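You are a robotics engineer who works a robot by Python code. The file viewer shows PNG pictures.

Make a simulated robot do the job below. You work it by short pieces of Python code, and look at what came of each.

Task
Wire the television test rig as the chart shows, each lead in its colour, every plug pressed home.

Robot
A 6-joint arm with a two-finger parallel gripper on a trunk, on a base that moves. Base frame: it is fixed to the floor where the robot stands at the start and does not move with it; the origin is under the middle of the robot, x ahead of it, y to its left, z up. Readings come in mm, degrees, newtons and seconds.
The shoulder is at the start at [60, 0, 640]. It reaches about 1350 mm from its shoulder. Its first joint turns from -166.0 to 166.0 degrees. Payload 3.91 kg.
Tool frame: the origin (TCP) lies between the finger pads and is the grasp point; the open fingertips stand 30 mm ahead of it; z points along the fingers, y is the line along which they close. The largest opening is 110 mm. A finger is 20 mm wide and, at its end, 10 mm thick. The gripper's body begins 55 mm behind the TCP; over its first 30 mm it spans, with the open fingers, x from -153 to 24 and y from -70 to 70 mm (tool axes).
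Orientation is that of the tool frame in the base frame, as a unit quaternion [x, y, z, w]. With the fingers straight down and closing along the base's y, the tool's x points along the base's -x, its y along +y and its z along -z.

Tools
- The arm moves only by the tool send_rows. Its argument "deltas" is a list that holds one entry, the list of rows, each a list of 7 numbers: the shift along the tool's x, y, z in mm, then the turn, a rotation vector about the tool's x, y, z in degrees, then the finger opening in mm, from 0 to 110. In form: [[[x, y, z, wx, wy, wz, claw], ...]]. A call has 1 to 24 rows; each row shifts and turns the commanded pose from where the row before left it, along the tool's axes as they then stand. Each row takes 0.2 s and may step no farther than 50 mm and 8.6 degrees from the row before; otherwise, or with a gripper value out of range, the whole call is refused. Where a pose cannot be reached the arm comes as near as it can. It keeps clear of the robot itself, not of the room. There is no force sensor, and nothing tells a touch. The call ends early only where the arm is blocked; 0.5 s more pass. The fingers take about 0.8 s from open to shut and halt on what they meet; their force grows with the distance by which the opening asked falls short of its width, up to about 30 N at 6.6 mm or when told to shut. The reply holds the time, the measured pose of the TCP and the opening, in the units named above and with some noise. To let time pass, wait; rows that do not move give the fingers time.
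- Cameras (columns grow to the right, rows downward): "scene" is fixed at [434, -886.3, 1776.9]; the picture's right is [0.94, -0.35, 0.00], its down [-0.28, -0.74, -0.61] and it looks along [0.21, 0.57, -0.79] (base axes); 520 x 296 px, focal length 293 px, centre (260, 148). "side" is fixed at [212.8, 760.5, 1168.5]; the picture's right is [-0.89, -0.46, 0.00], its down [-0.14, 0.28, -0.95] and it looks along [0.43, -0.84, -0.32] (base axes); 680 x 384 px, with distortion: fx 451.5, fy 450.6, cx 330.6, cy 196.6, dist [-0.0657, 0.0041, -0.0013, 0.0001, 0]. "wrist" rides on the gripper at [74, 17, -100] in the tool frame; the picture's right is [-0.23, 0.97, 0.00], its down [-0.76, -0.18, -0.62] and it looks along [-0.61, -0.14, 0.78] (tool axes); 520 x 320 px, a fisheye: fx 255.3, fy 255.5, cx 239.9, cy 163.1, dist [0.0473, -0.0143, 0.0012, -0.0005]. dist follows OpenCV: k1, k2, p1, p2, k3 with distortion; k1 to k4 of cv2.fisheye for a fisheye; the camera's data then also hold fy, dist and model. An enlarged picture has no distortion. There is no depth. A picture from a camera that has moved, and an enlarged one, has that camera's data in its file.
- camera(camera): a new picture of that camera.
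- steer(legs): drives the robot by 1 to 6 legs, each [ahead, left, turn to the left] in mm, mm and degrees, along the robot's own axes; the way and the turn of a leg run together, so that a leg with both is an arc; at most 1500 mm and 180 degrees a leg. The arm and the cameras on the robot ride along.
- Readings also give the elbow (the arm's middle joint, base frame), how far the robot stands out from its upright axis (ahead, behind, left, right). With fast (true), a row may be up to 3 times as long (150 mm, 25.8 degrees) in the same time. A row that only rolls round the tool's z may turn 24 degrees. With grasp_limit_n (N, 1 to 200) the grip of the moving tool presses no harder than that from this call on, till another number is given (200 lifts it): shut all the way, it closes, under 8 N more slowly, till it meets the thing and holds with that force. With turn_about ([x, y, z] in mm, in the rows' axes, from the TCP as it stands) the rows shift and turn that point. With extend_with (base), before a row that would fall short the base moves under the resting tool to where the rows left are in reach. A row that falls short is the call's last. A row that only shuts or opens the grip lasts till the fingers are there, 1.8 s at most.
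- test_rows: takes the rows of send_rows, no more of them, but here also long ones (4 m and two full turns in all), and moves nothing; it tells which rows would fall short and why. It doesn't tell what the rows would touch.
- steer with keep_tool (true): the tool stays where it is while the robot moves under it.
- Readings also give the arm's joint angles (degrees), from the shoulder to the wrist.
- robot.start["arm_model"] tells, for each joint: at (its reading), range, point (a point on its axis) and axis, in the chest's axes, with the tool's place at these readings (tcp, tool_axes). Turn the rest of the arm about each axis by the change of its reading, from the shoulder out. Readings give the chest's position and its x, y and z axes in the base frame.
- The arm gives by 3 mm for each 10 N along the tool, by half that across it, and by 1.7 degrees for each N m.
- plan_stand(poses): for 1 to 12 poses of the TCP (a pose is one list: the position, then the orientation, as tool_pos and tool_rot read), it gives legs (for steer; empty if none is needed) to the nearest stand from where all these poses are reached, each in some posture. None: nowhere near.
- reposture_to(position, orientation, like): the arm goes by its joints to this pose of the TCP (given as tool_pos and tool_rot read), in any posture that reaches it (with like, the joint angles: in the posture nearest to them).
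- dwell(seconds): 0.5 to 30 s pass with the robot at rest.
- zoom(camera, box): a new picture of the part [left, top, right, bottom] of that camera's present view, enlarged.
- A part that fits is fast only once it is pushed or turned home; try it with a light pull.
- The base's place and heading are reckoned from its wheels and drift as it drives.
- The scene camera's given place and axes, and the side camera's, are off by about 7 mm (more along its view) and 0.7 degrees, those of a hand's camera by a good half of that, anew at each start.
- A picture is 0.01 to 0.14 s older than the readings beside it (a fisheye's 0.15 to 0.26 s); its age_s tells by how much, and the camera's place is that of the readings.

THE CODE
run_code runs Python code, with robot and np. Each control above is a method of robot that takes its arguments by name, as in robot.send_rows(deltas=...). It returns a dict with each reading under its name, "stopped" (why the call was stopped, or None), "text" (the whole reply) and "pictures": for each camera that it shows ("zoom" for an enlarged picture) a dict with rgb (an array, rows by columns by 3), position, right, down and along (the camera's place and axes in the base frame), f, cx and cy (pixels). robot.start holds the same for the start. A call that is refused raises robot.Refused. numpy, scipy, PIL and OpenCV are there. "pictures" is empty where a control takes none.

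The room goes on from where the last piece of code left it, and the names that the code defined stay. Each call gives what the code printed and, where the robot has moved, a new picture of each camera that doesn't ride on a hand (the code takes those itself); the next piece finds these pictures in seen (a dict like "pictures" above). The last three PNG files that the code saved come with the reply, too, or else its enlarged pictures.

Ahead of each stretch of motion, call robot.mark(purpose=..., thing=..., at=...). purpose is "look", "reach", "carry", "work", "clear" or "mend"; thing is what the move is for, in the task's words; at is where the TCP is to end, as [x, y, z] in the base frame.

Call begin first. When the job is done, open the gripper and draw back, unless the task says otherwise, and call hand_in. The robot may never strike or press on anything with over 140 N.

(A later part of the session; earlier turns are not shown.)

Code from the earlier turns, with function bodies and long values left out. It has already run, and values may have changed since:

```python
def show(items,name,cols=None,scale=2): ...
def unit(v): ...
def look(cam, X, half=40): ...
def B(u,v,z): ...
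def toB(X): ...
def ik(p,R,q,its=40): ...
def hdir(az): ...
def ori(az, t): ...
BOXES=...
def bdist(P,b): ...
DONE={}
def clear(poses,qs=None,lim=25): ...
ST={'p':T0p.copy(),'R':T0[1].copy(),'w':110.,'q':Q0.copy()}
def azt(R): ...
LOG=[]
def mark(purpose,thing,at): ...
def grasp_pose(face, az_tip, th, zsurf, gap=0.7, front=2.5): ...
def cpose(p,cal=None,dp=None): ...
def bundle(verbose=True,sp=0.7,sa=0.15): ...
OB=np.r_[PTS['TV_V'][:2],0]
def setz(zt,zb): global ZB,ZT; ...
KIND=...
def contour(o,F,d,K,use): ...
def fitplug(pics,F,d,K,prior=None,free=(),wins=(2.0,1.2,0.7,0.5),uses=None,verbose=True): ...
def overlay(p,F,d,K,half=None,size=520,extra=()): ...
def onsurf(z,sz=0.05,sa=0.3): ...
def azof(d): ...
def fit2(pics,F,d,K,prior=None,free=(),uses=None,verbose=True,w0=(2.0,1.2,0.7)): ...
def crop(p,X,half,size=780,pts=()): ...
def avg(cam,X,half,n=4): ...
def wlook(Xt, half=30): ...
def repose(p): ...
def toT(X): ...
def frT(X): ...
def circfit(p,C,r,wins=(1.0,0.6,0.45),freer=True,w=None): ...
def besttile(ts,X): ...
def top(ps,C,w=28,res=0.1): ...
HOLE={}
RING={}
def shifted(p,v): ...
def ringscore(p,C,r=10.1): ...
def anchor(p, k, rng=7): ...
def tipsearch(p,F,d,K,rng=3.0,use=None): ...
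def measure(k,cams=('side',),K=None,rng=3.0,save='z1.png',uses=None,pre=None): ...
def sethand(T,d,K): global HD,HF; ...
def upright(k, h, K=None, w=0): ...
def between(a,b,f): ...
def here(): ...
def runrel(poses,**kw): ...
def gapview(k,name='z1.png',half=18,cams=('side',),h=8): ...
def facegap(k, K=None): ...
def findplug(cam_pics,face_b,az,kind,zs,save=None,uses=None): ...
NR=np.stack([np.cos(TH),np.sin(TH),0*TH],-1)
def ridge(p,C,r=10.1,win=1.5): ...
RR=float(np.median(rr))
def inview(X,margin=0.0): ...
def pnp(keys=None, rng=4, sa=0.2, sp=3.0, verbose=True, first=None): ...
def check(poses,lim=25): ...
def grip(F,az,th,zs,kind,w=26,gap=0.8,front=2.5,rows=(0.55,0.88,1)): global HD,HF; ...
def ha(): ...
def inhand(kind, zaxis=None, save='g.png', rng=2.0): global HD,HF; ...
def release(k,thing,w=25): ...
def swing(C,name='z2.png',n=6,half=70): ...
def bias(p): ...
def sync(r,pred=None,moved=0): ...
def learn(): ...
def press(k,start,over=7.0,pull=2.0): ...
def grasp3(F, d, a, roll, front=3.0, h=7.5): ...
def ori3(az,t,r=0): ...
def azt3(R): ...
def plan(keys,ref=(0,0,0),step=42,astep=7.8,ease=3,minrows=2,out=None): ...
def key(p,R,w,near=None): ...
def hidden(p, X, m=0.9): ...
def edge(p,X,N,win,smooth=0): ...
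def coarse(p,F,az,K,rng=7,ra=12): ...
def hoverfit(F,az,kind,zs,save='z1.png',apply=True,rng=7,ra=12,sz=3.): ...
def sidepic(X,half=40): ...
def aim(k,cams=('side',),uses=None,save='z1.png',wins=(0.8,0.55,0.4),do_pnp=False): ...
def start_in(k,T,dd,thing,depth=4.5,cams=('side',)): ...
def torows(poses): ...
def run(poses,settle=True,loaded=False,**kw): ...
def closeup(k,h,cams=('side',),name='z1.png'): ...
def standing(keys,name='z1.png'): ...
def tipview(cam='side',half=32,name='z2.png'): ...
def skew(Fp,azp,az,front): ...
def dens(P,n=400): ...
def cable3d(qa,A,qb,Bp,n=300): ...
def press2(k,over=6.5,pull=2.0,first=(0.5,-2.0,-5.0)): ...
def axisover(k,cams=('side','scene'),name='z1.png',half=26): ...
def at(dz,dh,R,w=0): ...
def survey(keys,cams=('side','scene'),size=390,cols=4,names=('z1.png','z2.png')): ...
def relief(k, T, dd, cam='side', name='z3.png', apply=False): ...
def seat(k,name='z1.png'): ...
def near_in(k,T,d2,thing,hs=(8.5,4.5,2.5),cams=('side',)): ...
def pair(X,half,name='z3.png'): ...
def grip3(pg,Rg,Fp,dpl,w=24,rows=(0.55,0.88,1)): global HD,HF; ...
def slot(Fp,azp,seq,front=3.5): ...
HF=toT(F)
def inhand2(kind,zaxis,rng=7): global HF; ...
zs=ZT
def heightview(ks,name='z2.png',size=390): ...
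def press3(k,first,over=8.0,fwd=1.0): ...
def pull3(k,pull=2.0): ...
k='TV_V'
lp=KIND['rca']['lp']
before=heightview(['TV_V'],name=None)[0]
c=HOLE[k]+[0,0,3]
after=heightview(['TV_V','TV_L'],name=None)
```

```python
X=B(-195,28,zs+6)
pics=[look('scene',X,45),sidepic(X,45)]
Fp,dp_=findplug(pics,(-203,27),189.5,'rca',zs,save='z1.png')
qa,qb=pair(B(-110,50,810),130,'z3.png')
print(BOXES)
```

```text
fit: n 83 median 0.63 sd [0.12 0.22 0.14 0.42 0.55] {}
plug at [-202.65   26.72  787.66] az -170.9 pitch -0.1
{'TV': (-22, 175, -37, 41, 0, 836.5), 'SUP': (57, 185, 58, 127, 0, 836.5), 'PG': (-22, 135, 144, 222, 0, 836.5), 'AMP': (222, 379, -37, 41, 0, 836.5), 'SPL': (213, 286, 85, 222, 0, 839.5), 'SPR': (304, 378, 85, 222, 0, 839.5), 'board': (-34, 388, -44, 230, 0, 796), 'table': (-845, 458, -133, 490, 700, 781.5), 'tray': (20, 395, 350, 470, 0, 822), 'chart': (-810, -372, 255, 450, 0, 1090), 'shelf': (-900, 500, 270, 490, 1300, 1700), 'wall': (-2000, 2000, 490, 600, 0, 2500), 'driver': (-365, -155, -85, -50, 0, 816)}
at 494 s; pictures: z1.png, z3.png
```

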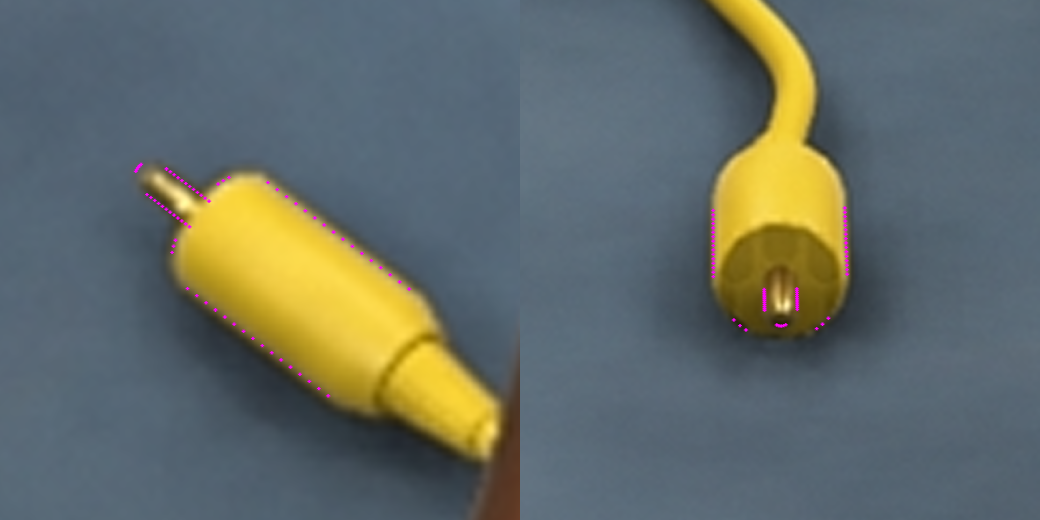

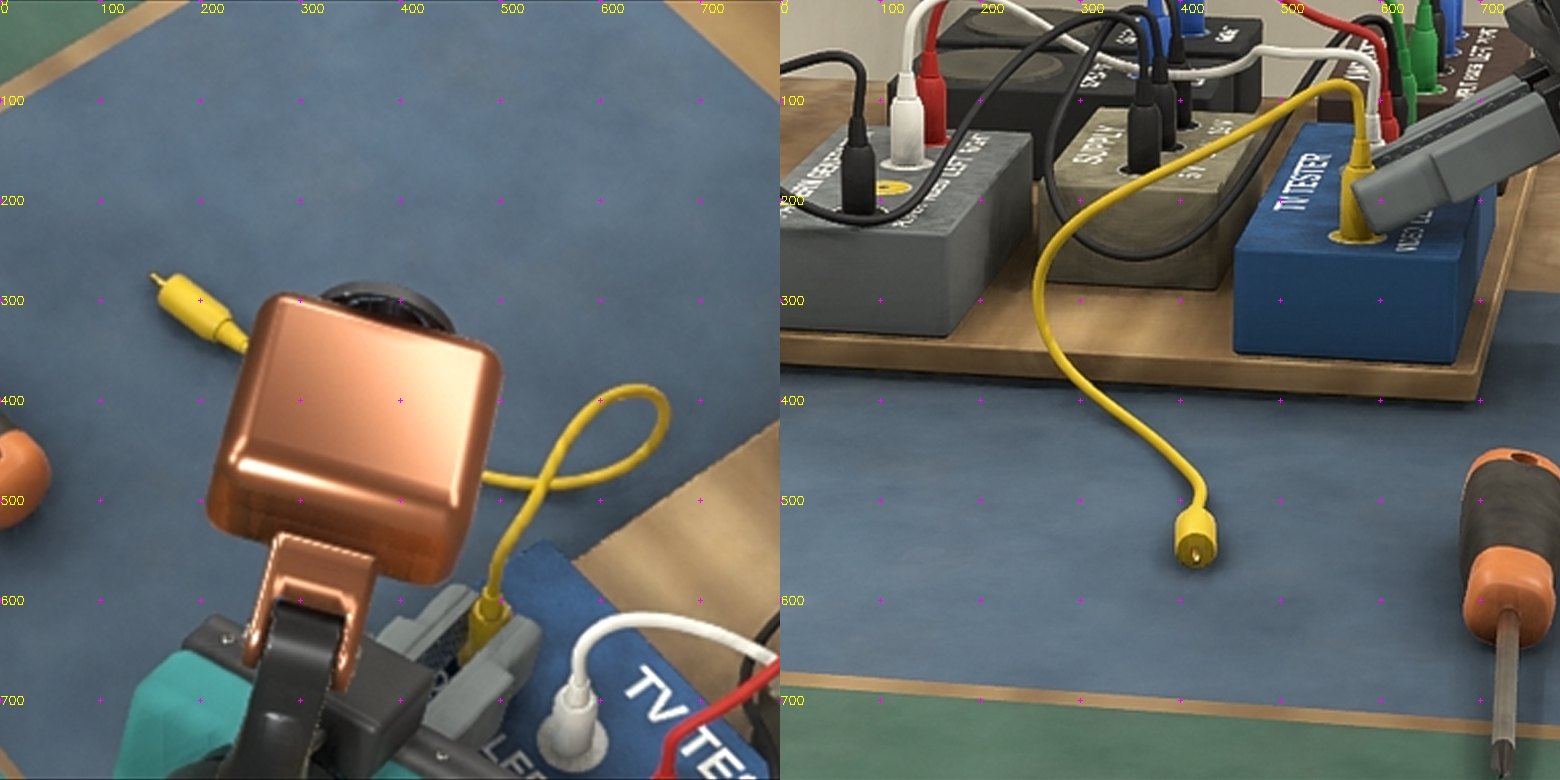

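```python
azp=azof(dp_)%360
print({kk:toB(HOLE[kk]).round(1) for kk in ['TV_V','PG_P','PG_V','PG_L']})
DONE_=dict(DONE); DONE['TV_V']=1
for th in (12,15,17,19,21,23,25):
    s=''
    for b in (9,12,15,18,21,24):
        F=skew(Fp,azp,180+b,2.5); p,R=grasp_pose(F,180+b,th,zs,gap=0.7,front=2.5)
        c=clear([(p,R,26)],None,30); c={kk:v[0] for kk,v in c.items() if kk[0] in('orange','rail','wrist')}
        m=min(c.items(),key=lambda kv:kv[1]); s+=' | %d: %.0f %s'%(b,m[1],m[0][1])
    print(th,s)
for tilt in (65,68,70,73,76):
    s=''
    for az in (-52,-56,-60,-64):
        R=ori(az,tilt); HDx=np.array([np.sin(np.radians(tilt)),0,np.cos(np.radians(tilt))]); HFx=HF
        for h in (0,):
            p=HOLE['PG_V']+[0,0,h]-R@HFx
            q,e=ik(p,R,LOG[137][1]['q']); c=clear([(p,R,13)],None,30); m=min(((kk,v[0]) for kk,v in c.items() if kk!=('tips','PG')),key=lambda kv:kv[1])
            s+=' | %d: J5 %.0f e%.1f %s %.0f'%(az,q[4],e,m[0],m[1])
    print(tilt,s)
```

```text
{'TV_V': array([ -0.9,   0.1, 836.5]), 'PG_P': array([ -1.5, 183. , 836.5]), 'PG_V': array([ 37.3, 183. , 836.5]), 'PG_L': array([ 76. , 183. , 836.5])}
12  | 9: 6 plug TV_V | 12: 10 TV | 15: 15 TV | 18: 15 TV | 21: 16 TV | 24: 17 TV
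15  | 9: 1 TV | 12: 3 TV | 15: 8 TV | 18: 7 TV | 21: 8 TV | 24: 11 TV
17  | 9: -4 TV | 12: 3 TV | 15: 3 TV | 18: 3 TV | 21: 4 TV | 24: 9 TV
19  | 9: -4 TV | 12: -3 TV | 15: -3 TV | 18: -3 TV | 21: 2 TV | 24: 9 TV
21  | 9: -8 TV | 12: -8 TV | 15: -8 TV | 18: -5 TV | 21: 1 TV | 24: 10 TV
23  | 9: -13 TV | 12: -13 TV | 15: -12 TV | 18: -5 TV | 21: 1 TV | 24: 10 TV
25  | 9: -19 TV | 12: -19 TV | 15: -11 TV | 18: -4 TV | 21: 1 TV | 24: 10 TV
65  | -52: J5 103 e0.0 ('fing', 'plug PG_P') -1 | -56: J5 107 e0.0 ('fing', 'plug PG_P') -1 | -60: J5 110 e0.0 ('fing', 'plug PG_P') 1 | -64: J5 114 e0.0 ('fing', 'plug PG_P') 2
68  | -52: J5 104 e0.0 ('fing', 'plug PG_P') -2 | -56: J5 108 e0.0 ('fing', 'plug PG_P') -1 | -60: J5 112 e0.0 ('fing', 'plug PG_P') 1 | -64: J5 115 e0.0 ('fing', 'plug PG_P') 1
70  | -52: J5 105 e0.0 ('fing', 'plug PG_P') -2 | -56: J5 109 e0.0 ('fing', 'plug PG_P') -0 | -60: J5 112 e0.0 ('fing', 'plug PG_P') 0 | -64: J5 116 e0.0 ('fing', 'plug PG_P') 1
73  | -52: J5 106 e0.0 ('fing', 'plug PG_P') -2 | -56: J5 110 e0.0 ('fing', 'plug PG_P') -1 | -60: J5 114 e0.0 ('fing', 'plug PG_P') 0 | -64: J5 117 e0.0 ('fing', 'plug PG_P') 2
76  | -52: J5 107 e0.0 ('fing', 'plug PG_P') -2 | -56: J5 111 e0.0 ('fing', 'plug PG_P') -1 | -60: J5 115 e0.0 ('fing', 'plug PG_P') 2 | -64: J5 118 e0.0 ('fing', 'plug PG_P') 4
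at 494 s; pictures: none, as the robot has not moved
```

```python
th=15.5; az=193.0
F=skew(Fp,azp,az,3.0); pg,Rg=grasp_pose(F,az,th,zs,gap=0.7,front=3.0)
print('grasp',toB(pg),clear([(pg,Rg,26)],None,25))
# dense housing
P=np.array([[a+(c_-a)*t,y,b_+(d_-b_)*t] for (a,b_),(c_,d_) in [((-153,-76),(-120,-56))] for t in np.linspace(0,1,30) for y in np.linspace(-48,48,40)])
print('housing to TV',bdist(toB(pg+P@Rg.T),BOXES['TV']).min())
HFx=Rg.T@(np.r_[F[:2],zs+6.38]-pg); HDx=Rg.T@hdir(az); print(HFx,HDx)
for a in (-56,-58,-60):
    R=ori(a,90-th)
    for h in (45,28,0,-6):
        p=HOLE['PG_V']+[0,0,h]-R@HFx; q,e=ik(p,R,LOG[137][1]['q']); print(a,h,q.round(),clear([(p,R,13)],[q],22))
# dry plan of the way
S0=dict(ST); az0,t0_=azt(ST['R']); ST['p']=ST['p']+[0,0,-2.2]; ST['w']=21
k0=(ST['p']-28*hdir(az0)+[0,0,24],az0,t0_-1,22)
keys=[k0,(B(-55,-72,935),94,46,26),(B(-160,-12,925),52,12,30),(pg+[0,0,24],az-180,-th,32)]
poses=plan(keys,ease=3,out=4); check(poses)
ST.update(S0)
```

```text
grasp [-182.36   30.5   813.78] {('tips', 'table'): (0.7, 0), ('orange', 'TV'): (5.9, 0), ('orange', 'plug TV_V'): (14.4, 0)}
housing to TV 5.415226062187281
[12.98 -0.   30.48] [ 0.96 -0.    0.27]
-56 45 [ 12.  43.  60. -67. 112. 112.] {('tips', 'plug PG_P'): (7.9, 0), ('tips', 'plug PG_L'): (17.8, 0), ('fing', 'plug PG_P'): (3.7, 0)}
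-56 28 [ 12.  44.  61. -66. 111. 113.] {('tips', 'plug PG_P'): (5.3, 0), ('tips', 'plug PG_L'): (14.7, 0), ('fing', 'plug PG_P'): (-1.0, 0)}
-56 0 [ 12.  44.  63. -66. 110. 116.] {('tips', 'PG'): (3.0, 0), ('tips', 'plug PG_P'): (5.3, 0), ('tips', 'plug PG_L'): (14.7, 0), ('fing', 'PG'): (8.3, 0), ('fing', 'plug PG_P'): (-1.0, 0), ('cam', 'table'): (12.1, 0)}
-56 -6 [ 12.  44.  64. -65. 110. 116.] {('tips', 'PG'): (-3.0, 0), ('tips', 'plug PG_P'): (5.3, 0), ('tips', 'plug PG_L'): (14.7, 0), ('fing', 'PG'): (2.3, 0), ('fing', 'plug PG_P'): (-1.0, 0), ('rail', 'PG'): (21.3, 0), ('cam', 'table'): (6.1, 0)}
-58 45 [ 12.  44.  59. -66. 114. 112.] {('tips', 'plug PG_P'): (8.7, 0), ('tips', 'plug PG_L'): (17.5, 0), ('fing', 'plug PG_P'): (4.4, 0)}
-58 28 [ 12.  44.  60. -66. 113. 113.] {('tips', 'plug PG_P'): (6.1, 0), ('tips', 'plug PG_L'): (14.6, 0), ('fing', 'plug PG_P'): (0.1, 0)}
-58 0 [ 12.  45.  62. -65. 112. 116.] {('tips', 'PG'): (3.0, 0), ('tips', 'plug PG_P'): (6.1, 0), ('tips', 'plug PG_L'): (14.6, 0), ('fing', 'PG'): (8.3, 0), ('fing', 'plug PG_P'): (0.1, 0), ('cam', 'table'): (12.1, 0)}
-58 -6 [ 12.  45.  62. -65. 112. 116.] {('tips', 'PG'): (-3.0, 0), ('tips', 'plug PG_P'): (6.1, 0), ('tips', 'plug PG_L'): (14.6, 0), ('fing', 'PG'): (2.3, 0), ('fing', 'plug PG_P'): (0.1, 0), ('rail', 'PG'): (21.5, 0), ('cam', 'table'): (6.1, 0)}
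-60 45 [ 12.  45.  57. -66. 116. 112.] {('tips', 'plug PG_P'): (9.6, 0), ('tips', 'plug PG_L'): (17.2, 0), ('fing', 'plug PG_P'): (5.2, 0)}
-60 28 [ 12.  45.  58. -65. 115. 114.] {('tips', 'plug PG_P'): (7.0, 0), ('tips', 'plug PG_L'): (14.5, 0), ('fing', 'plug PG_P'): (1.3, 0)}
-60 0 [ 12.  46.  60. -64. 114. 116.] {('tips', 'PG'): (3.0, 0), ('tips', 'plug PG_P'): (6.9, 0), ('tips', 'plug PG_L'): (14.5, 0), ('fing', 'PG'): (8.3, 0), ('fing', 'plug PG_P'): (0.7, 0), ('cam', 'table'): (12.1, 0)}
-60 -6 [ 12.  46.  61. -64. 114. 116.] {('tips', 'PG'): (-3.0, 0), ('tips', 'plug PG_P'): (6.9, 0), ('tips', 'plug PG_L'): (14.5, 0), ('fing', 'PG'): (2.3, 0), ('fing', 'plug PG_P'): (0.7, 0), ('cam', 'table'): (6.1, 0)}
rows 20 max step 35.6 7.6 | q min [  20.   -4.  102.   -1.   49. -118.] max [ 50.  15. 112.  70.  79.  36.] end [ 21.  11. 102.  10.  79.  36.] dq [ 4.  5.  2.  9.  6. 15.] 
near: {('tips', 'TV'): (11.1, 0), ('tips', 'plug TV_L'): (5.8, 0), ('tips', 'plug TV_V'): (1.0, 0), ('fing', 'TV'): (20.7, 0), ('fing', 'plug TV_L'): (9.7, 0), ('fing', 'plug TV_V'): (20.3, 0), ('orange', 'plug TV_V'): (14.4, 19), ('tips', 'table'): (24.7, 19), ('orange', 'TV'): (23.7, 19)}
at 494 s; pictures: none, as the robot has not moved
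```

```python
X=frT(np.array([0,0,0.])); p=look('scene',X,50)
w=13
pts=[frT(np.array([x,s*(w/2+t),z])) for x in (-10,) for s in (-1,1) for t in (10,) for z in range(-30,31,5)]
pts2=[frT(np.array([x,s*(w/2+t),z])) for x in (-12,) for s in (-1,1) for t in (17,) for z in range(-50,4,5)]
a=crop(p,X,45,780,pts+pts2)[1]; b=crop(p,X,45,780)[1]
show([a,b],'z1.png',scale=1)
```

```text
at 494 s; pictures: z1.png
```

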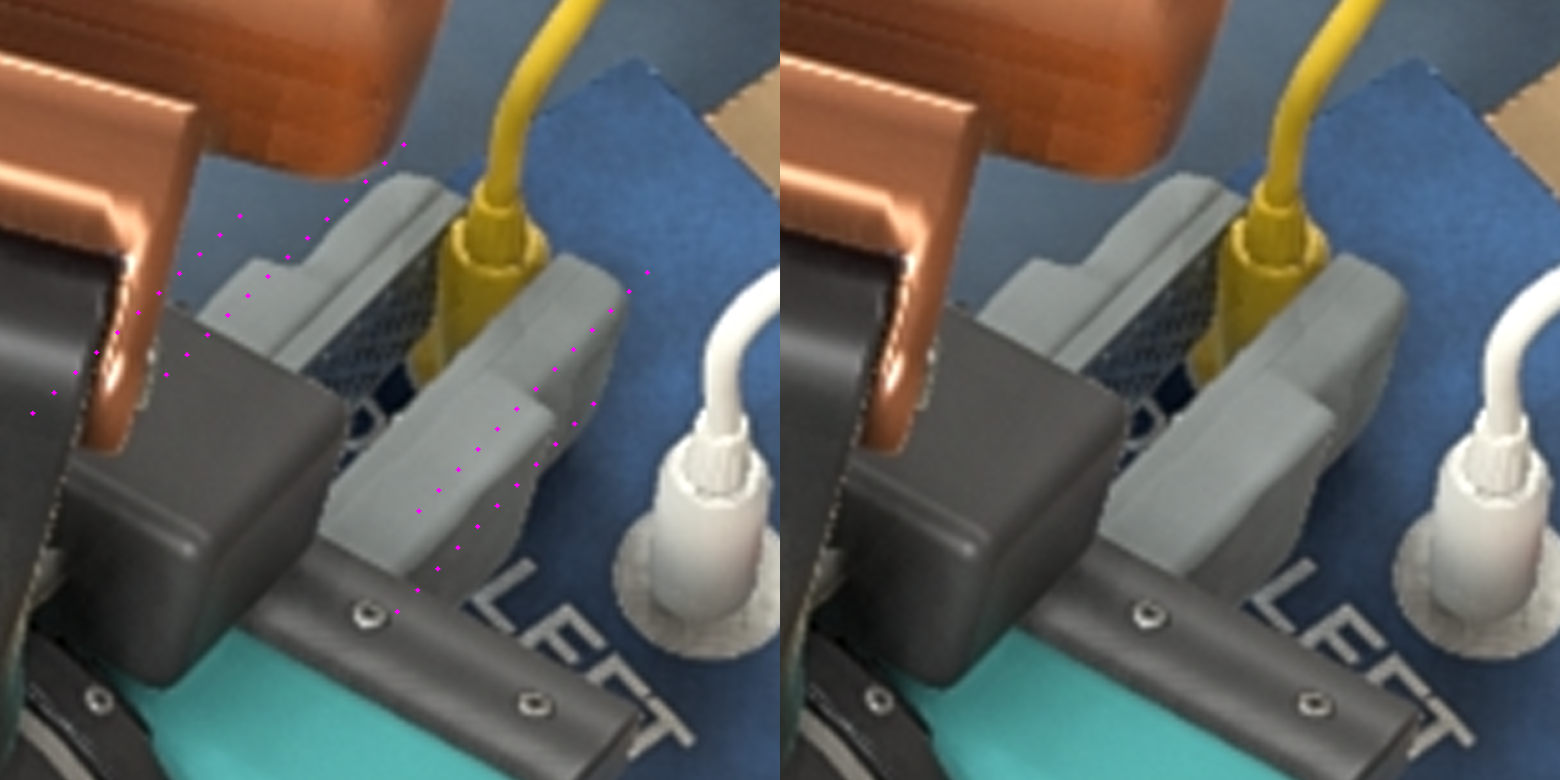

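```python
k0=release('TV_V','yellow lead (TV tester video)',w=21)
keys=[k0,(B(-55,-72,935),94,46,26),(B(-160,-12,925),52,12,30),(pg+[0,0,24],az-180,-th,32)]
poses=plan(keys,ease=3,out=4)
if check(poses):
    mark('reach','yellow lead, free plug',pg); r=run(poses)
    Fp,azp=hoverfit(Fp,azp,'rca',zs,apply=False,sz=0.4)
    qa,qb=pair(B(-90,40,830),120,'z3.png')
    heightview(['TV_V','TV_L'])
```

```text
t 495.6 read-plan [-0.95 -2.05  1.76] [ 0.12 -0.05  0.19] width 20.8 q [  47.9   15.2  106.6   71.1   73.1 -118. ]
rows 20 max step 35.5 7.6 | q min [  20.   -4.  102.   -1.   50. -117.] max [ 50.  15. 112.  70.  79.  36.] end [ 21.  11. 102.  10.  79.  36.] dq [ 4.  5.  2.  9.  6. 15.] 
near: {('tips', 'TV'): (11.3, 0), ('tips', 'plug TV_L'): (5.8, 0), ('tips', 'plug TV_V'): (1.0, 0), ('fing', 'TV'): (20.9, 0), ('fing', 'plug TV_L'): (9.7, 0), ('fing', 'plug TV_V'): (20.3, 0), ('orange', 'plug TV_V'): (14.4, 19), ('tips', 'table'): (24.7, 19), ('orange', 'TV'): (23.7, 19)}
t 500.6 read-plan [-0.45 -2.34  1.81] [-0.1  -0.15  0.22] width 31.1 q [ 21.5  11.2 101.9   9.7  78.9  35.5]
fit: n 45 median 0.1 sd [0.04 0.07 0.31 0.5  0.95] {}
plug at [-204.22   26.26  788.26] az -171.0 pitch -0.3 hand is higher than thought by -0.44
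at 501 s; pictures: scene, side, z1.png, z3.png, z2.png
```

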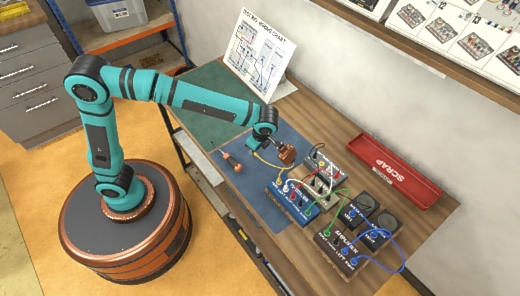

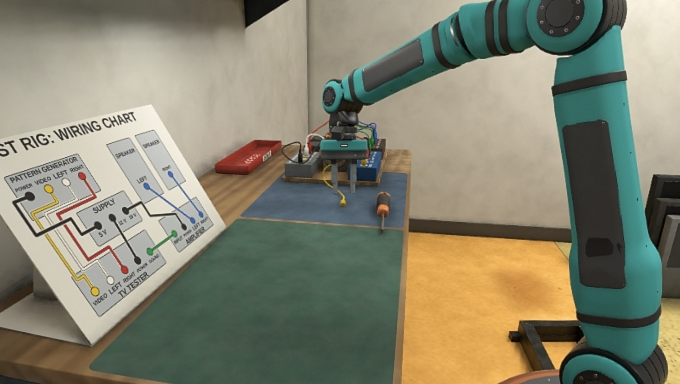

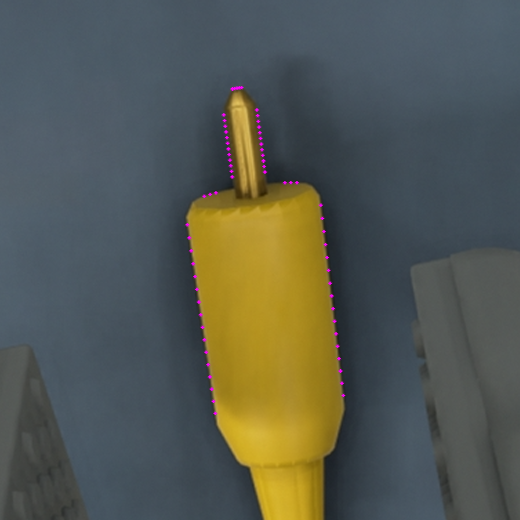

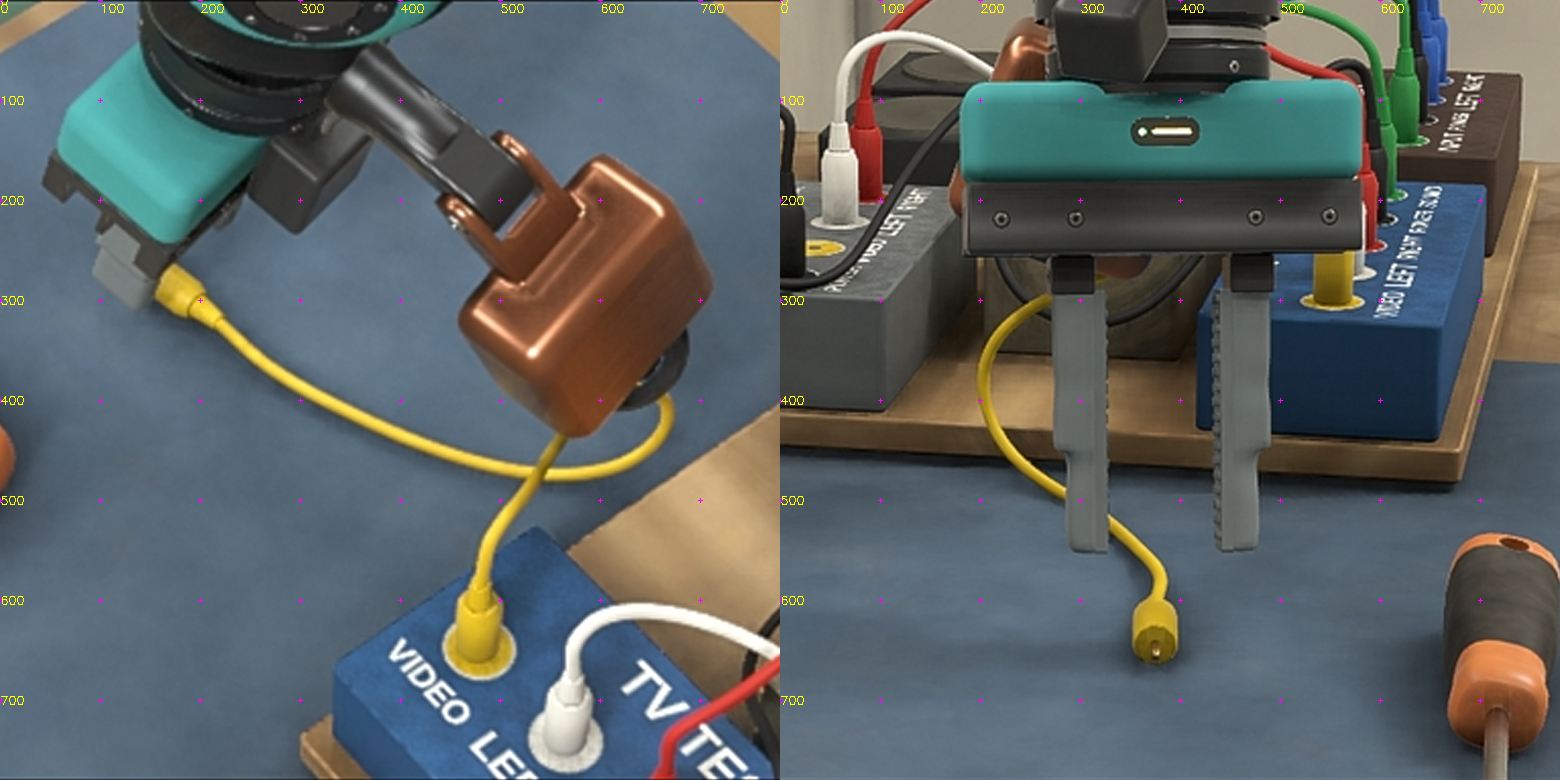

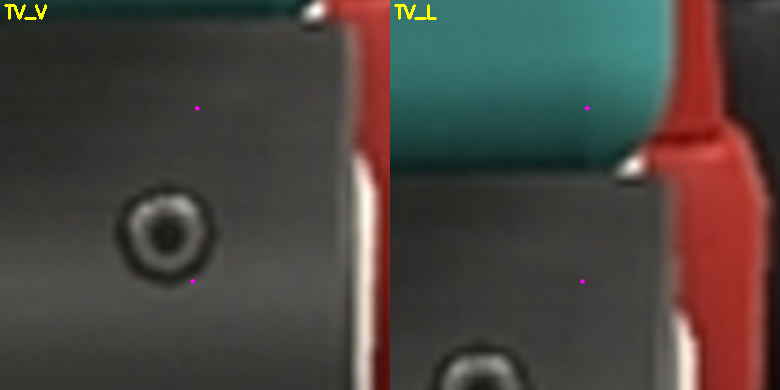

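```python
tipview()
```

```text
at 501 s; pictures: z2.png
```

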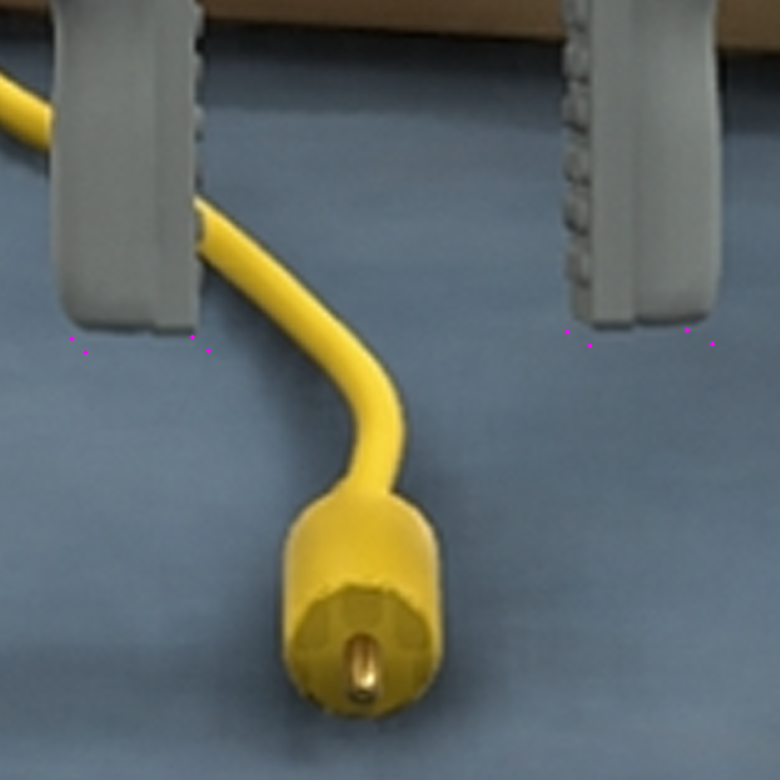

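```python
az=192.5
F=skew(Fp,azp,az,3.2); pg,Rg=grasp_pose(F,az,th,zs,gap=0.2,front=3.2)
e=(pg,Rg,24); h=here(); poses=[]
for f in (0.55,0.88,1):
    m=between(h,e,min(1,f*1.5)); poses.append((np.r_[m[0][:2],h[0][2]+f*(pg[2]-h[0][2])],m[1],m[2]))
if check(poses,6):
    mark('reach','yellow lead, free plug',pg); r=runrel(poses)
    Fp2,azp2=hoverfit(Fp,azp,'rca',zs,apply=False,sz=0.4)
    print('front', (toT(Fp2)-np.array([10,0,30.]))@(ST['R'].T@hdir(azp2)), 'tool', toT(Fp2), 'mid', toT(Fp2-13*hdir(azp2)))
    tipview()
```

```text
rows 3 max step 14.5 0.5 | q min [ 21.  12. 103.  10.  76.  36.] max [ 21.  12. 104.  10.  77.  36.] end [ 21.  12. 104.  10.  76.  36.] dq [0. 1. 1. 0. 1. 0.] 
near: {('tips', 'table'): (0.2, 2), ('orange', 'TV'): (4.3, 2)}
t 502.1 read-plan [-1.09  1.19  1.36] [-0.11 -0.09  0.19] width 23.9 q [ 21.2  12.1 103.7  10.   76.2  35.8]
fit: n 45 median 0.11 sd [0.05 0.06 0.29 0.45 0.93] {}
plug at [-202.73   25.46  787.86] az -171.2 pitch -0.1 hand is higher than thought by 0.00
front 1.86617528643202 tool [12.04 -0.29 29.72] mid [-0.46 -1.12 26.25]
at 502 s; pictures: scene, side, z1.png, z2.png
```

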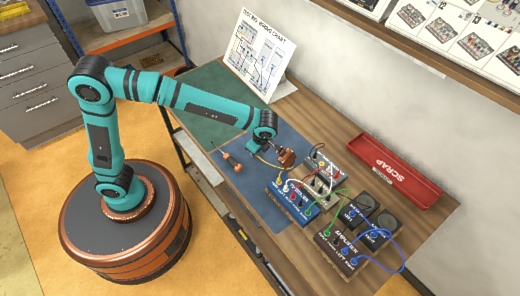

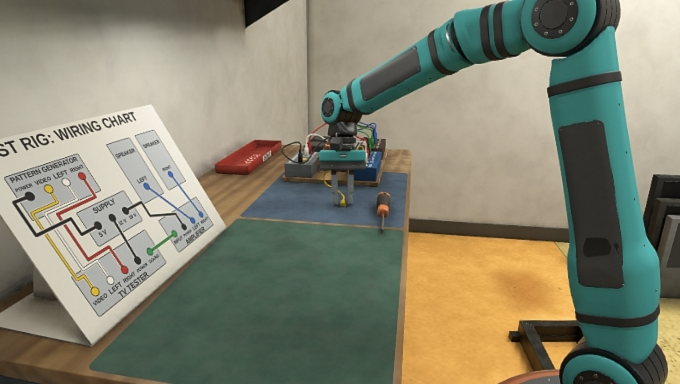

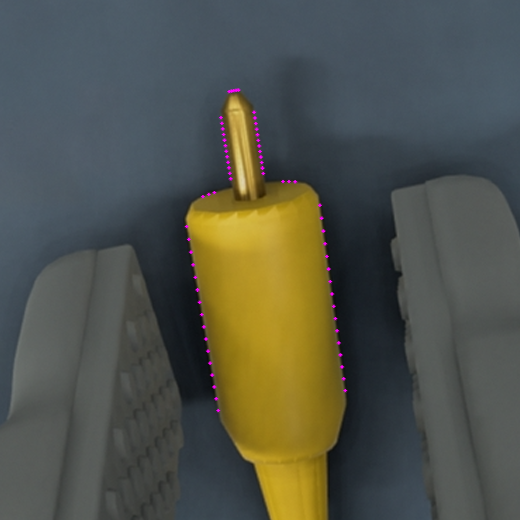

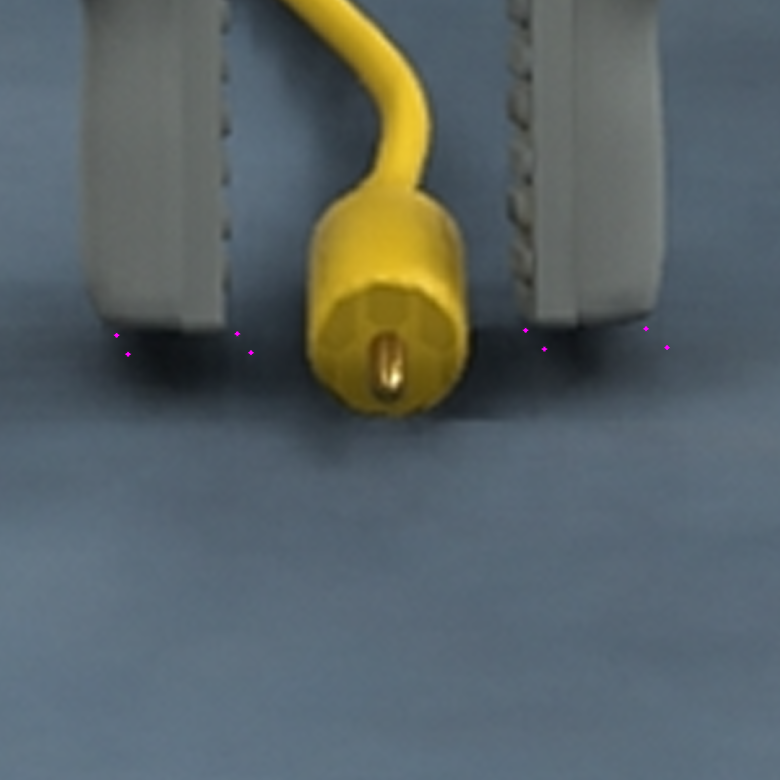

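```python
Fp,azp=Fp2,azp2
F=skew(Fp,azp,az,3.3); pg,Rg=grasp_pose(F,az,th,zs,gap=0.2,front=3.3)
mark('reach','yellow lead, free plug',pg)
r=runrel([(pg,Rg,20),(pg,Rg,0)])
K=KIND['rca']; HF=toT(np.r_[F[:2],zs+K['rb']]); HF[1]=0; HD=ST['R'].T@hdir(az)
inhand2('rca',zs+K['rb']); print(HF,ha())
tipview()
```

```text
t 503.4 read-plan [-1.07 -0.37  1.62] [ 0.31 -0.19  0.23] width 10.9 q [ 21.6  12.1 103.7  10.4  76.3  35.3]
  in hand [12.5  -0.   29.83] rim [0.12 0.09 0.09 0.05 0.04 0.04]
front 2.3676421401997585
[12.5   0.   29.83] 74.50000000000001
at 503 s; pictures: scene, side, g.png, z2.png
```

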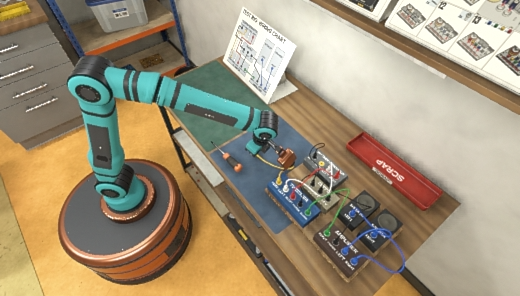

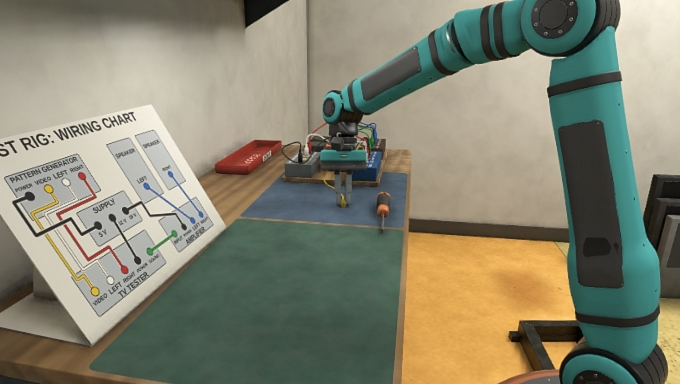

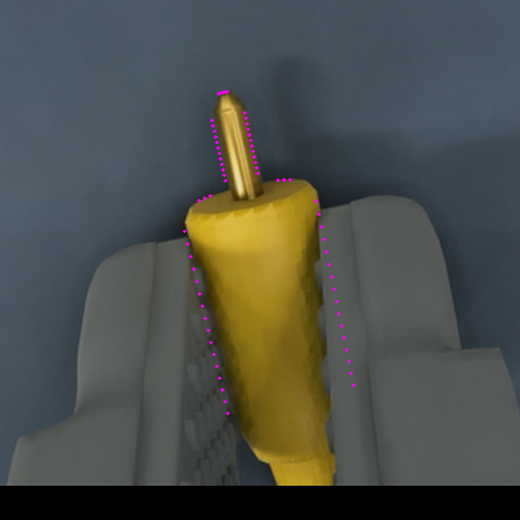

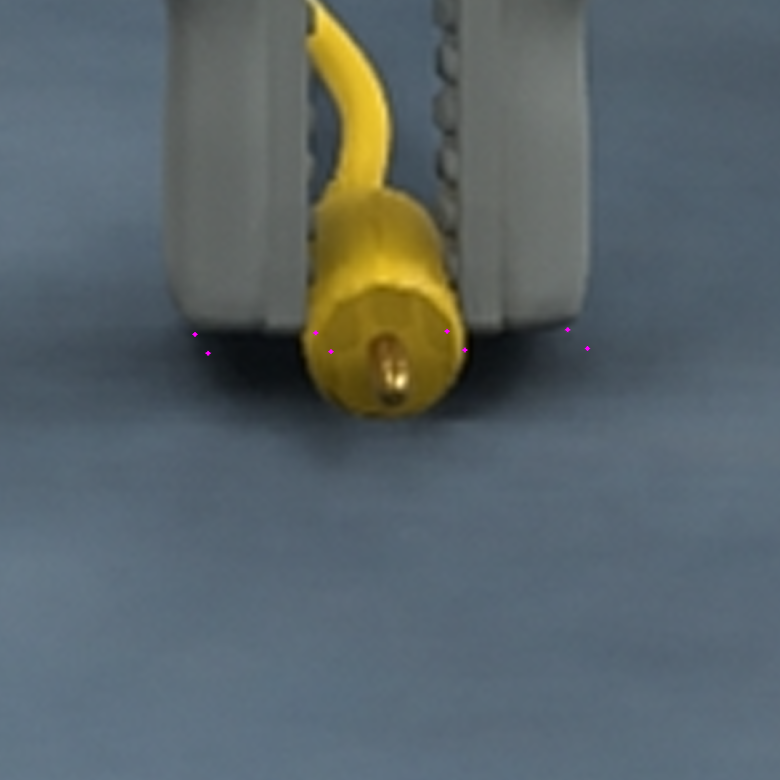

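```python
qa,qb=pair(B(15,200,860),85,'z3.png')
```

```text
at 503 s; pictures: z3.png
```

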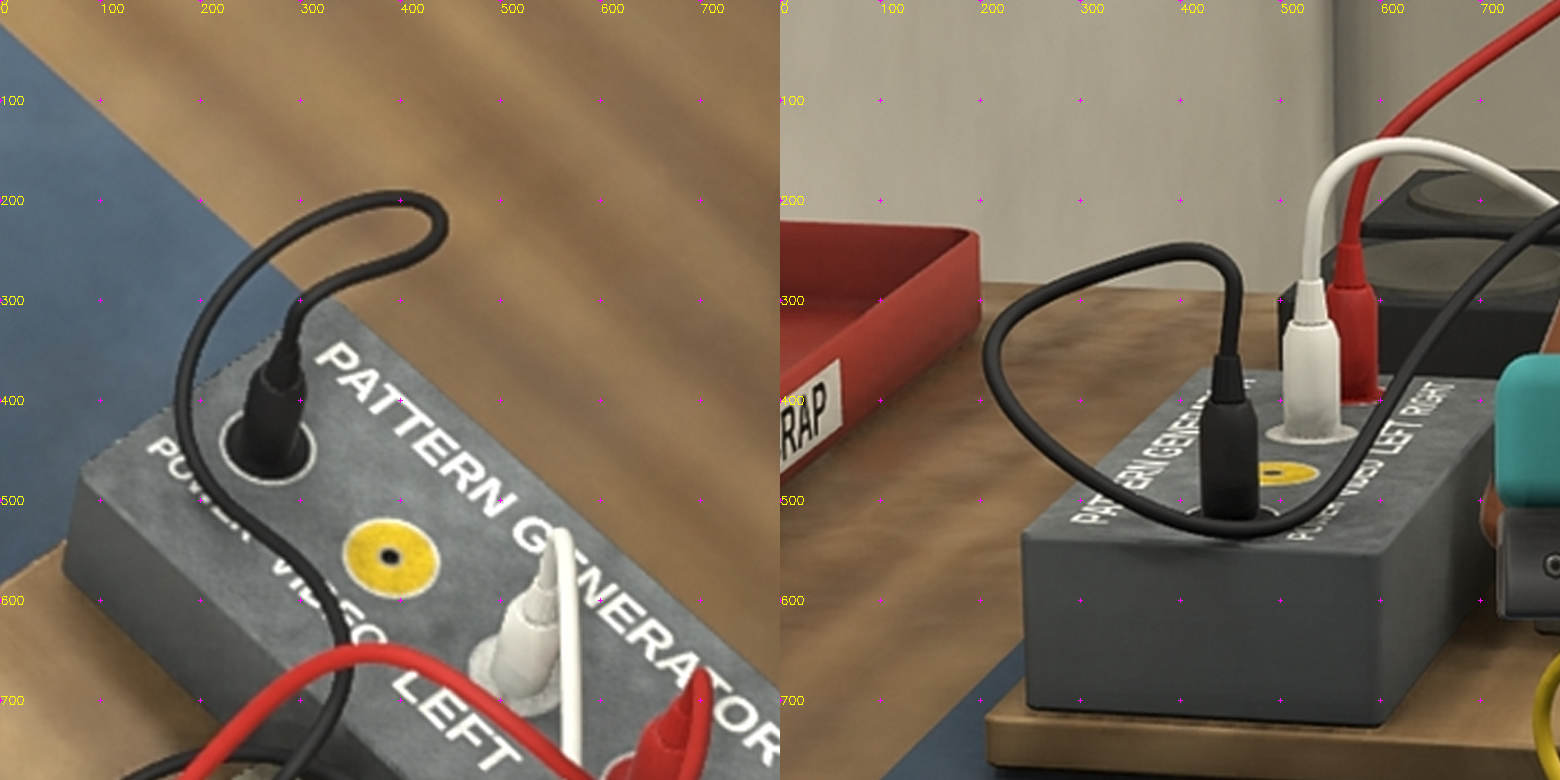

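```python
A=[(288,342),(293,320),(310,293),(345,275),(400,262),(432,243),(440,220),(425,201),(390,197),(330,212),(270,248),(220,300),(190,360),(183,410),(195,460),(225,503),(280,545),(325,595),(345,650),(340,705),(300,765)]
Bp=[(447,357),(452,310),(452,275),(438,255),(410,249),(360,260),(290,283),(235,310),(213,345),(220,390),(260,440),(330,490),(400,520),(455,529),(510,518),(560,475),(600,410),(650,335),(710,265),(770,215)]
C=cable3d(qa,A,qb,Bp)
k='PG_V'; aI=-56; h0=toB(HOLE[k]); back=-toB(OB+hdir(aI)); lat=-toB(OB+hdir(aI-90)) if False else np.array([-np.cos(np.radians(34)),-np.sin(np.radians(34)),0])
print(back,lat)
for c in C[::18]: print(c.round(0),'t %.0f l %.0f'%((c-h0)@back,(c-h0)@lat))
```

```text
[-0.56  0.83 -0.  ] [-0.83 -0.56  0.  ]
[ -2. 183. 872.] t 22 l 33
[ -1. 181. 887.] t 20 l 32
[  2. 191. 894.] t 27 l 25
[  4. 206. 890.] t 37 l 14
[  3. 220. 885.] t 50 l 8
[ -8. 230. 879.] t 65 l 11
[-22. 228. 868.] t 70 l 24
[-29. 219. 860.] t 67 l 35
[-32. 208. 853.] t 59 l 44
[-32. 196. 847.] t 49 l 50
[-27. 184. 841.] t 36 l 53
[-17. 173. 839.] t 22 l 51
[ -2. 163. 842.] t 6 l 44
[ 14. 157. 850.] t -8 l 34
[ 29. 153. 860.] t -21 l 24
[ 41. 146. 870.] t -32 l 18
[ 54. 139. 879.] t -46 l 11
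[ 66. 130. 888.] t -60 l 6
[ 74. 124. 888.] t -70 l 2
[ 78. 119. 884.] t -75 l 2
at 503 s; pictures: none, as the robot has not moved
```

```python
k='PG_V'; thing='yellow lead (pattern generator video)'; tI=ha(); lp=K['lp']
LAT=B(*lat)-B(0,0,0)
Fh=HOLE[k]-16*LAT+[0,0,33+lp]; f0=toB(frT(HF))
keys=[(B(f0[0],f0[1],832),12.5,-14,0),(B(-160,38,920),6,12,0),(B(-70,105,970),-22,47,0),(B(12,165,965),-47,67,0),(Fh+[0,0,36],aI+0.5,tI-0.5,0),(Fh,aI,tI,0)]
poses=plan(keys,ref=HF,step=38,ease=3,out=5)
ok=check(poses)
for p,R,w in poses: print(toB(p+R@HF).round(),np.round(azt(R)),'cam',toB(p+R@np.array([97,19,-112])).round(),'dist',np.linalg.norm(p+R@(HF-36*HD)-HOLE['TV_V']-[0,0,36]).round())
```

```text
rows 21 max step 37.0 7.7 | q min [  9.   4.  55. -68.  67.  36.] max [ 22.  45. 103.  10. 112. 111.] end [ 12.  45.  58. -67. 112. 111.] dq [2. 6. 7. 7. 7. 8.] 
near: {('tips', 'table'): (12.7, 0), ('orange', 'TV'): (11.8, 0), ('orange', 'plug TV_V'): (11.5, 1), ('tips', 'plug PG_L'): (10.5, 20), ('fing', 'plug PG_P'): (20.9, 20)}
[-202.   25.  800.] [ 12. -15.] cam [-249.   34.  959.] dist 184.0
[-202.   25.  825.] [ 12. -14.] cam [-251.   33.  983.] dist 175.0
[-196.   26.  860.] [ 12. -10.] cam [-259.   33. 1014.] dist 164.0
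[-185.   30.  886.] [10. -2.] cam [-266.   34. 1031.] dist 155.0
[-172.   34.  905.] [8. 5.] cam [-271.   39. 1039.] dist 150.0
[-159.   39.  921.] [ 6. 13.] cam [-274.   46. 1041.] dist 148.0
[-144.   46.  935.] [ 2. 19.] cam [-272.   60. 1040.] dist 149.0
[-130.   57.  947.] [-2. 26.] cam [-267.   81. 1038.] dist 152.0
[-115.   69.  956.] [-7. 32.] cam [-258.  105. 1033.] dist 157.0
[-100.   81.  964.] [-12.  37.] cam [-245.  132. 1025.] dist 162.0
[-84.  94. 969.] [-18.  43.] cam [-229.  161. 1016.] dist 168.0
[-66. 108. 970.] [-23.  48.] cam [-208.  189. 1002.] dist 172.0
[-48. 121. 970.] [-29.  53.] cam [-183.  217.  987.] dist 178.0
[-29. 135. 969.] [-35.  58.] cam [-154.  245.  973.] dist 185.0
[ -9. 150. 967.] [-41.  62.] cam [-121.  272.  958.] dist 194.0
[ 13. 165. 965.] [-47.  67.] cam [-85. 298. 942.] dist 207.0
[ 36. 182. 947.] [-52.  71.] cam [-48. 321. 912.] dist 215.0
[ 49. 191. 924.] [-55.  74.] cam [-27. 333. 882.] dist 215.0
[ 51. 192. 902.] [-56.  74.] cam [-23. 334. 859.] dist 209.0
[ 51. 192. 887.] [-56.  74.] cam [-23. 335. 843.] dist 205.0
[ 51. 192. 879.] [-56.  74.] cam [-23. 335. 836.] dist 203.0
at 503 s; pictures: none, as the robot has not moved
```

```python
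if ok:
    mark('carry',thing,poses[-1][0]); r=run(poses)
    pnp(first=k,rng=7)
    c=HOLE[k]+[0,0,18]; w=wlook(toT(c),45)
    T0=frT(HF+lp*HD)
    ims=[np.rot90(crop(w,c,38,520,list(RING[k]+RR*NR[::6])+[T0])[1],2),crop(sidepic(c,50),c,45,520,list(RING[k]+RR*NR[::6])+[T0])[1],crop(look('scene',c,50),c,45,520,list(RING[k]+RR*NR[::6])+[T0])[1]]
    show(ims,'z1.png',scale=1)
```

```text
t 508.8 read-plan [-0.49  0.55  0.65] [ 0.4  -0.04  0.1 ] width 10.8 q [ 12.   44.4  57.7 -67.1 111.6 110.5]
no rings
at 509 s; pictures: scene, side, z1.png
```

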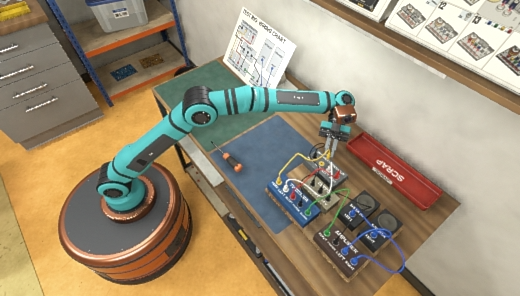

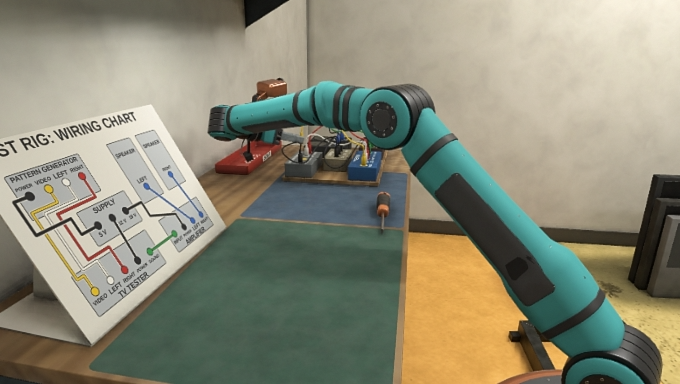

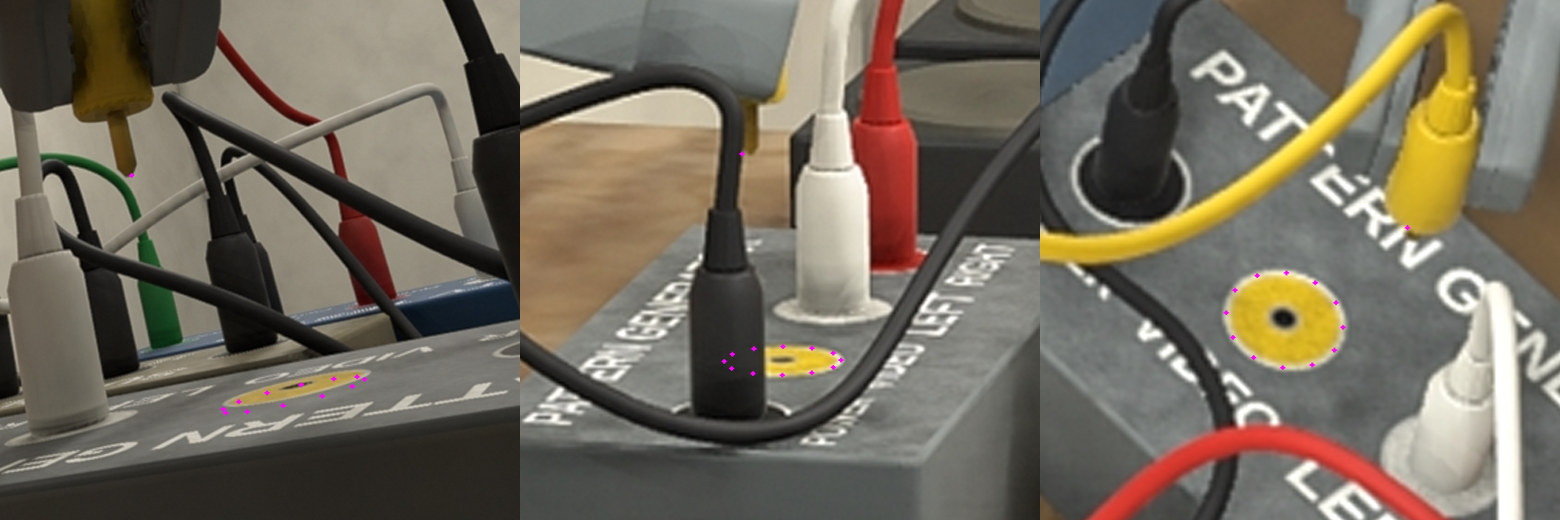

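```python
T0=frT(HF+lp*HD); c=T0+[0,0,14]
ims=[]
d=ST['R']@HD; Fq=frT(HF)
for p in (wlook(toT(c),40),sidepic(c,45),look('scene',c,45)):
    o,_=cpose(p); n=unit(np.cross(d,c-o))
    pts=[T0]+[Fq+h_*d+s*K['rp']*n for h_ in(1.5,4,6.5) for s in(-1,1)]+[Fq-h_*d+s*K['rb']*n for h_ in(1,10,20) for s in(-1,1)]+[Fq-h_*d for h_ in (26,36)]
    ims.append(crop(p,c+[0,0,6],28,780,pts)[1])
show(ims[1:],'z2.png',scale=1)
cc=HOLE[k]; w=wlook(toT(cc),22)
show([np.rot90(ims[0],2),np.rot90(crop(w,cc,14,780,list(RING[k]+RR*NR[::3])+[HOLE[k]])[1],2)],'z1.png',scale=1)
```

```text
at 509 s; pictures: z2.png, z1.png
```

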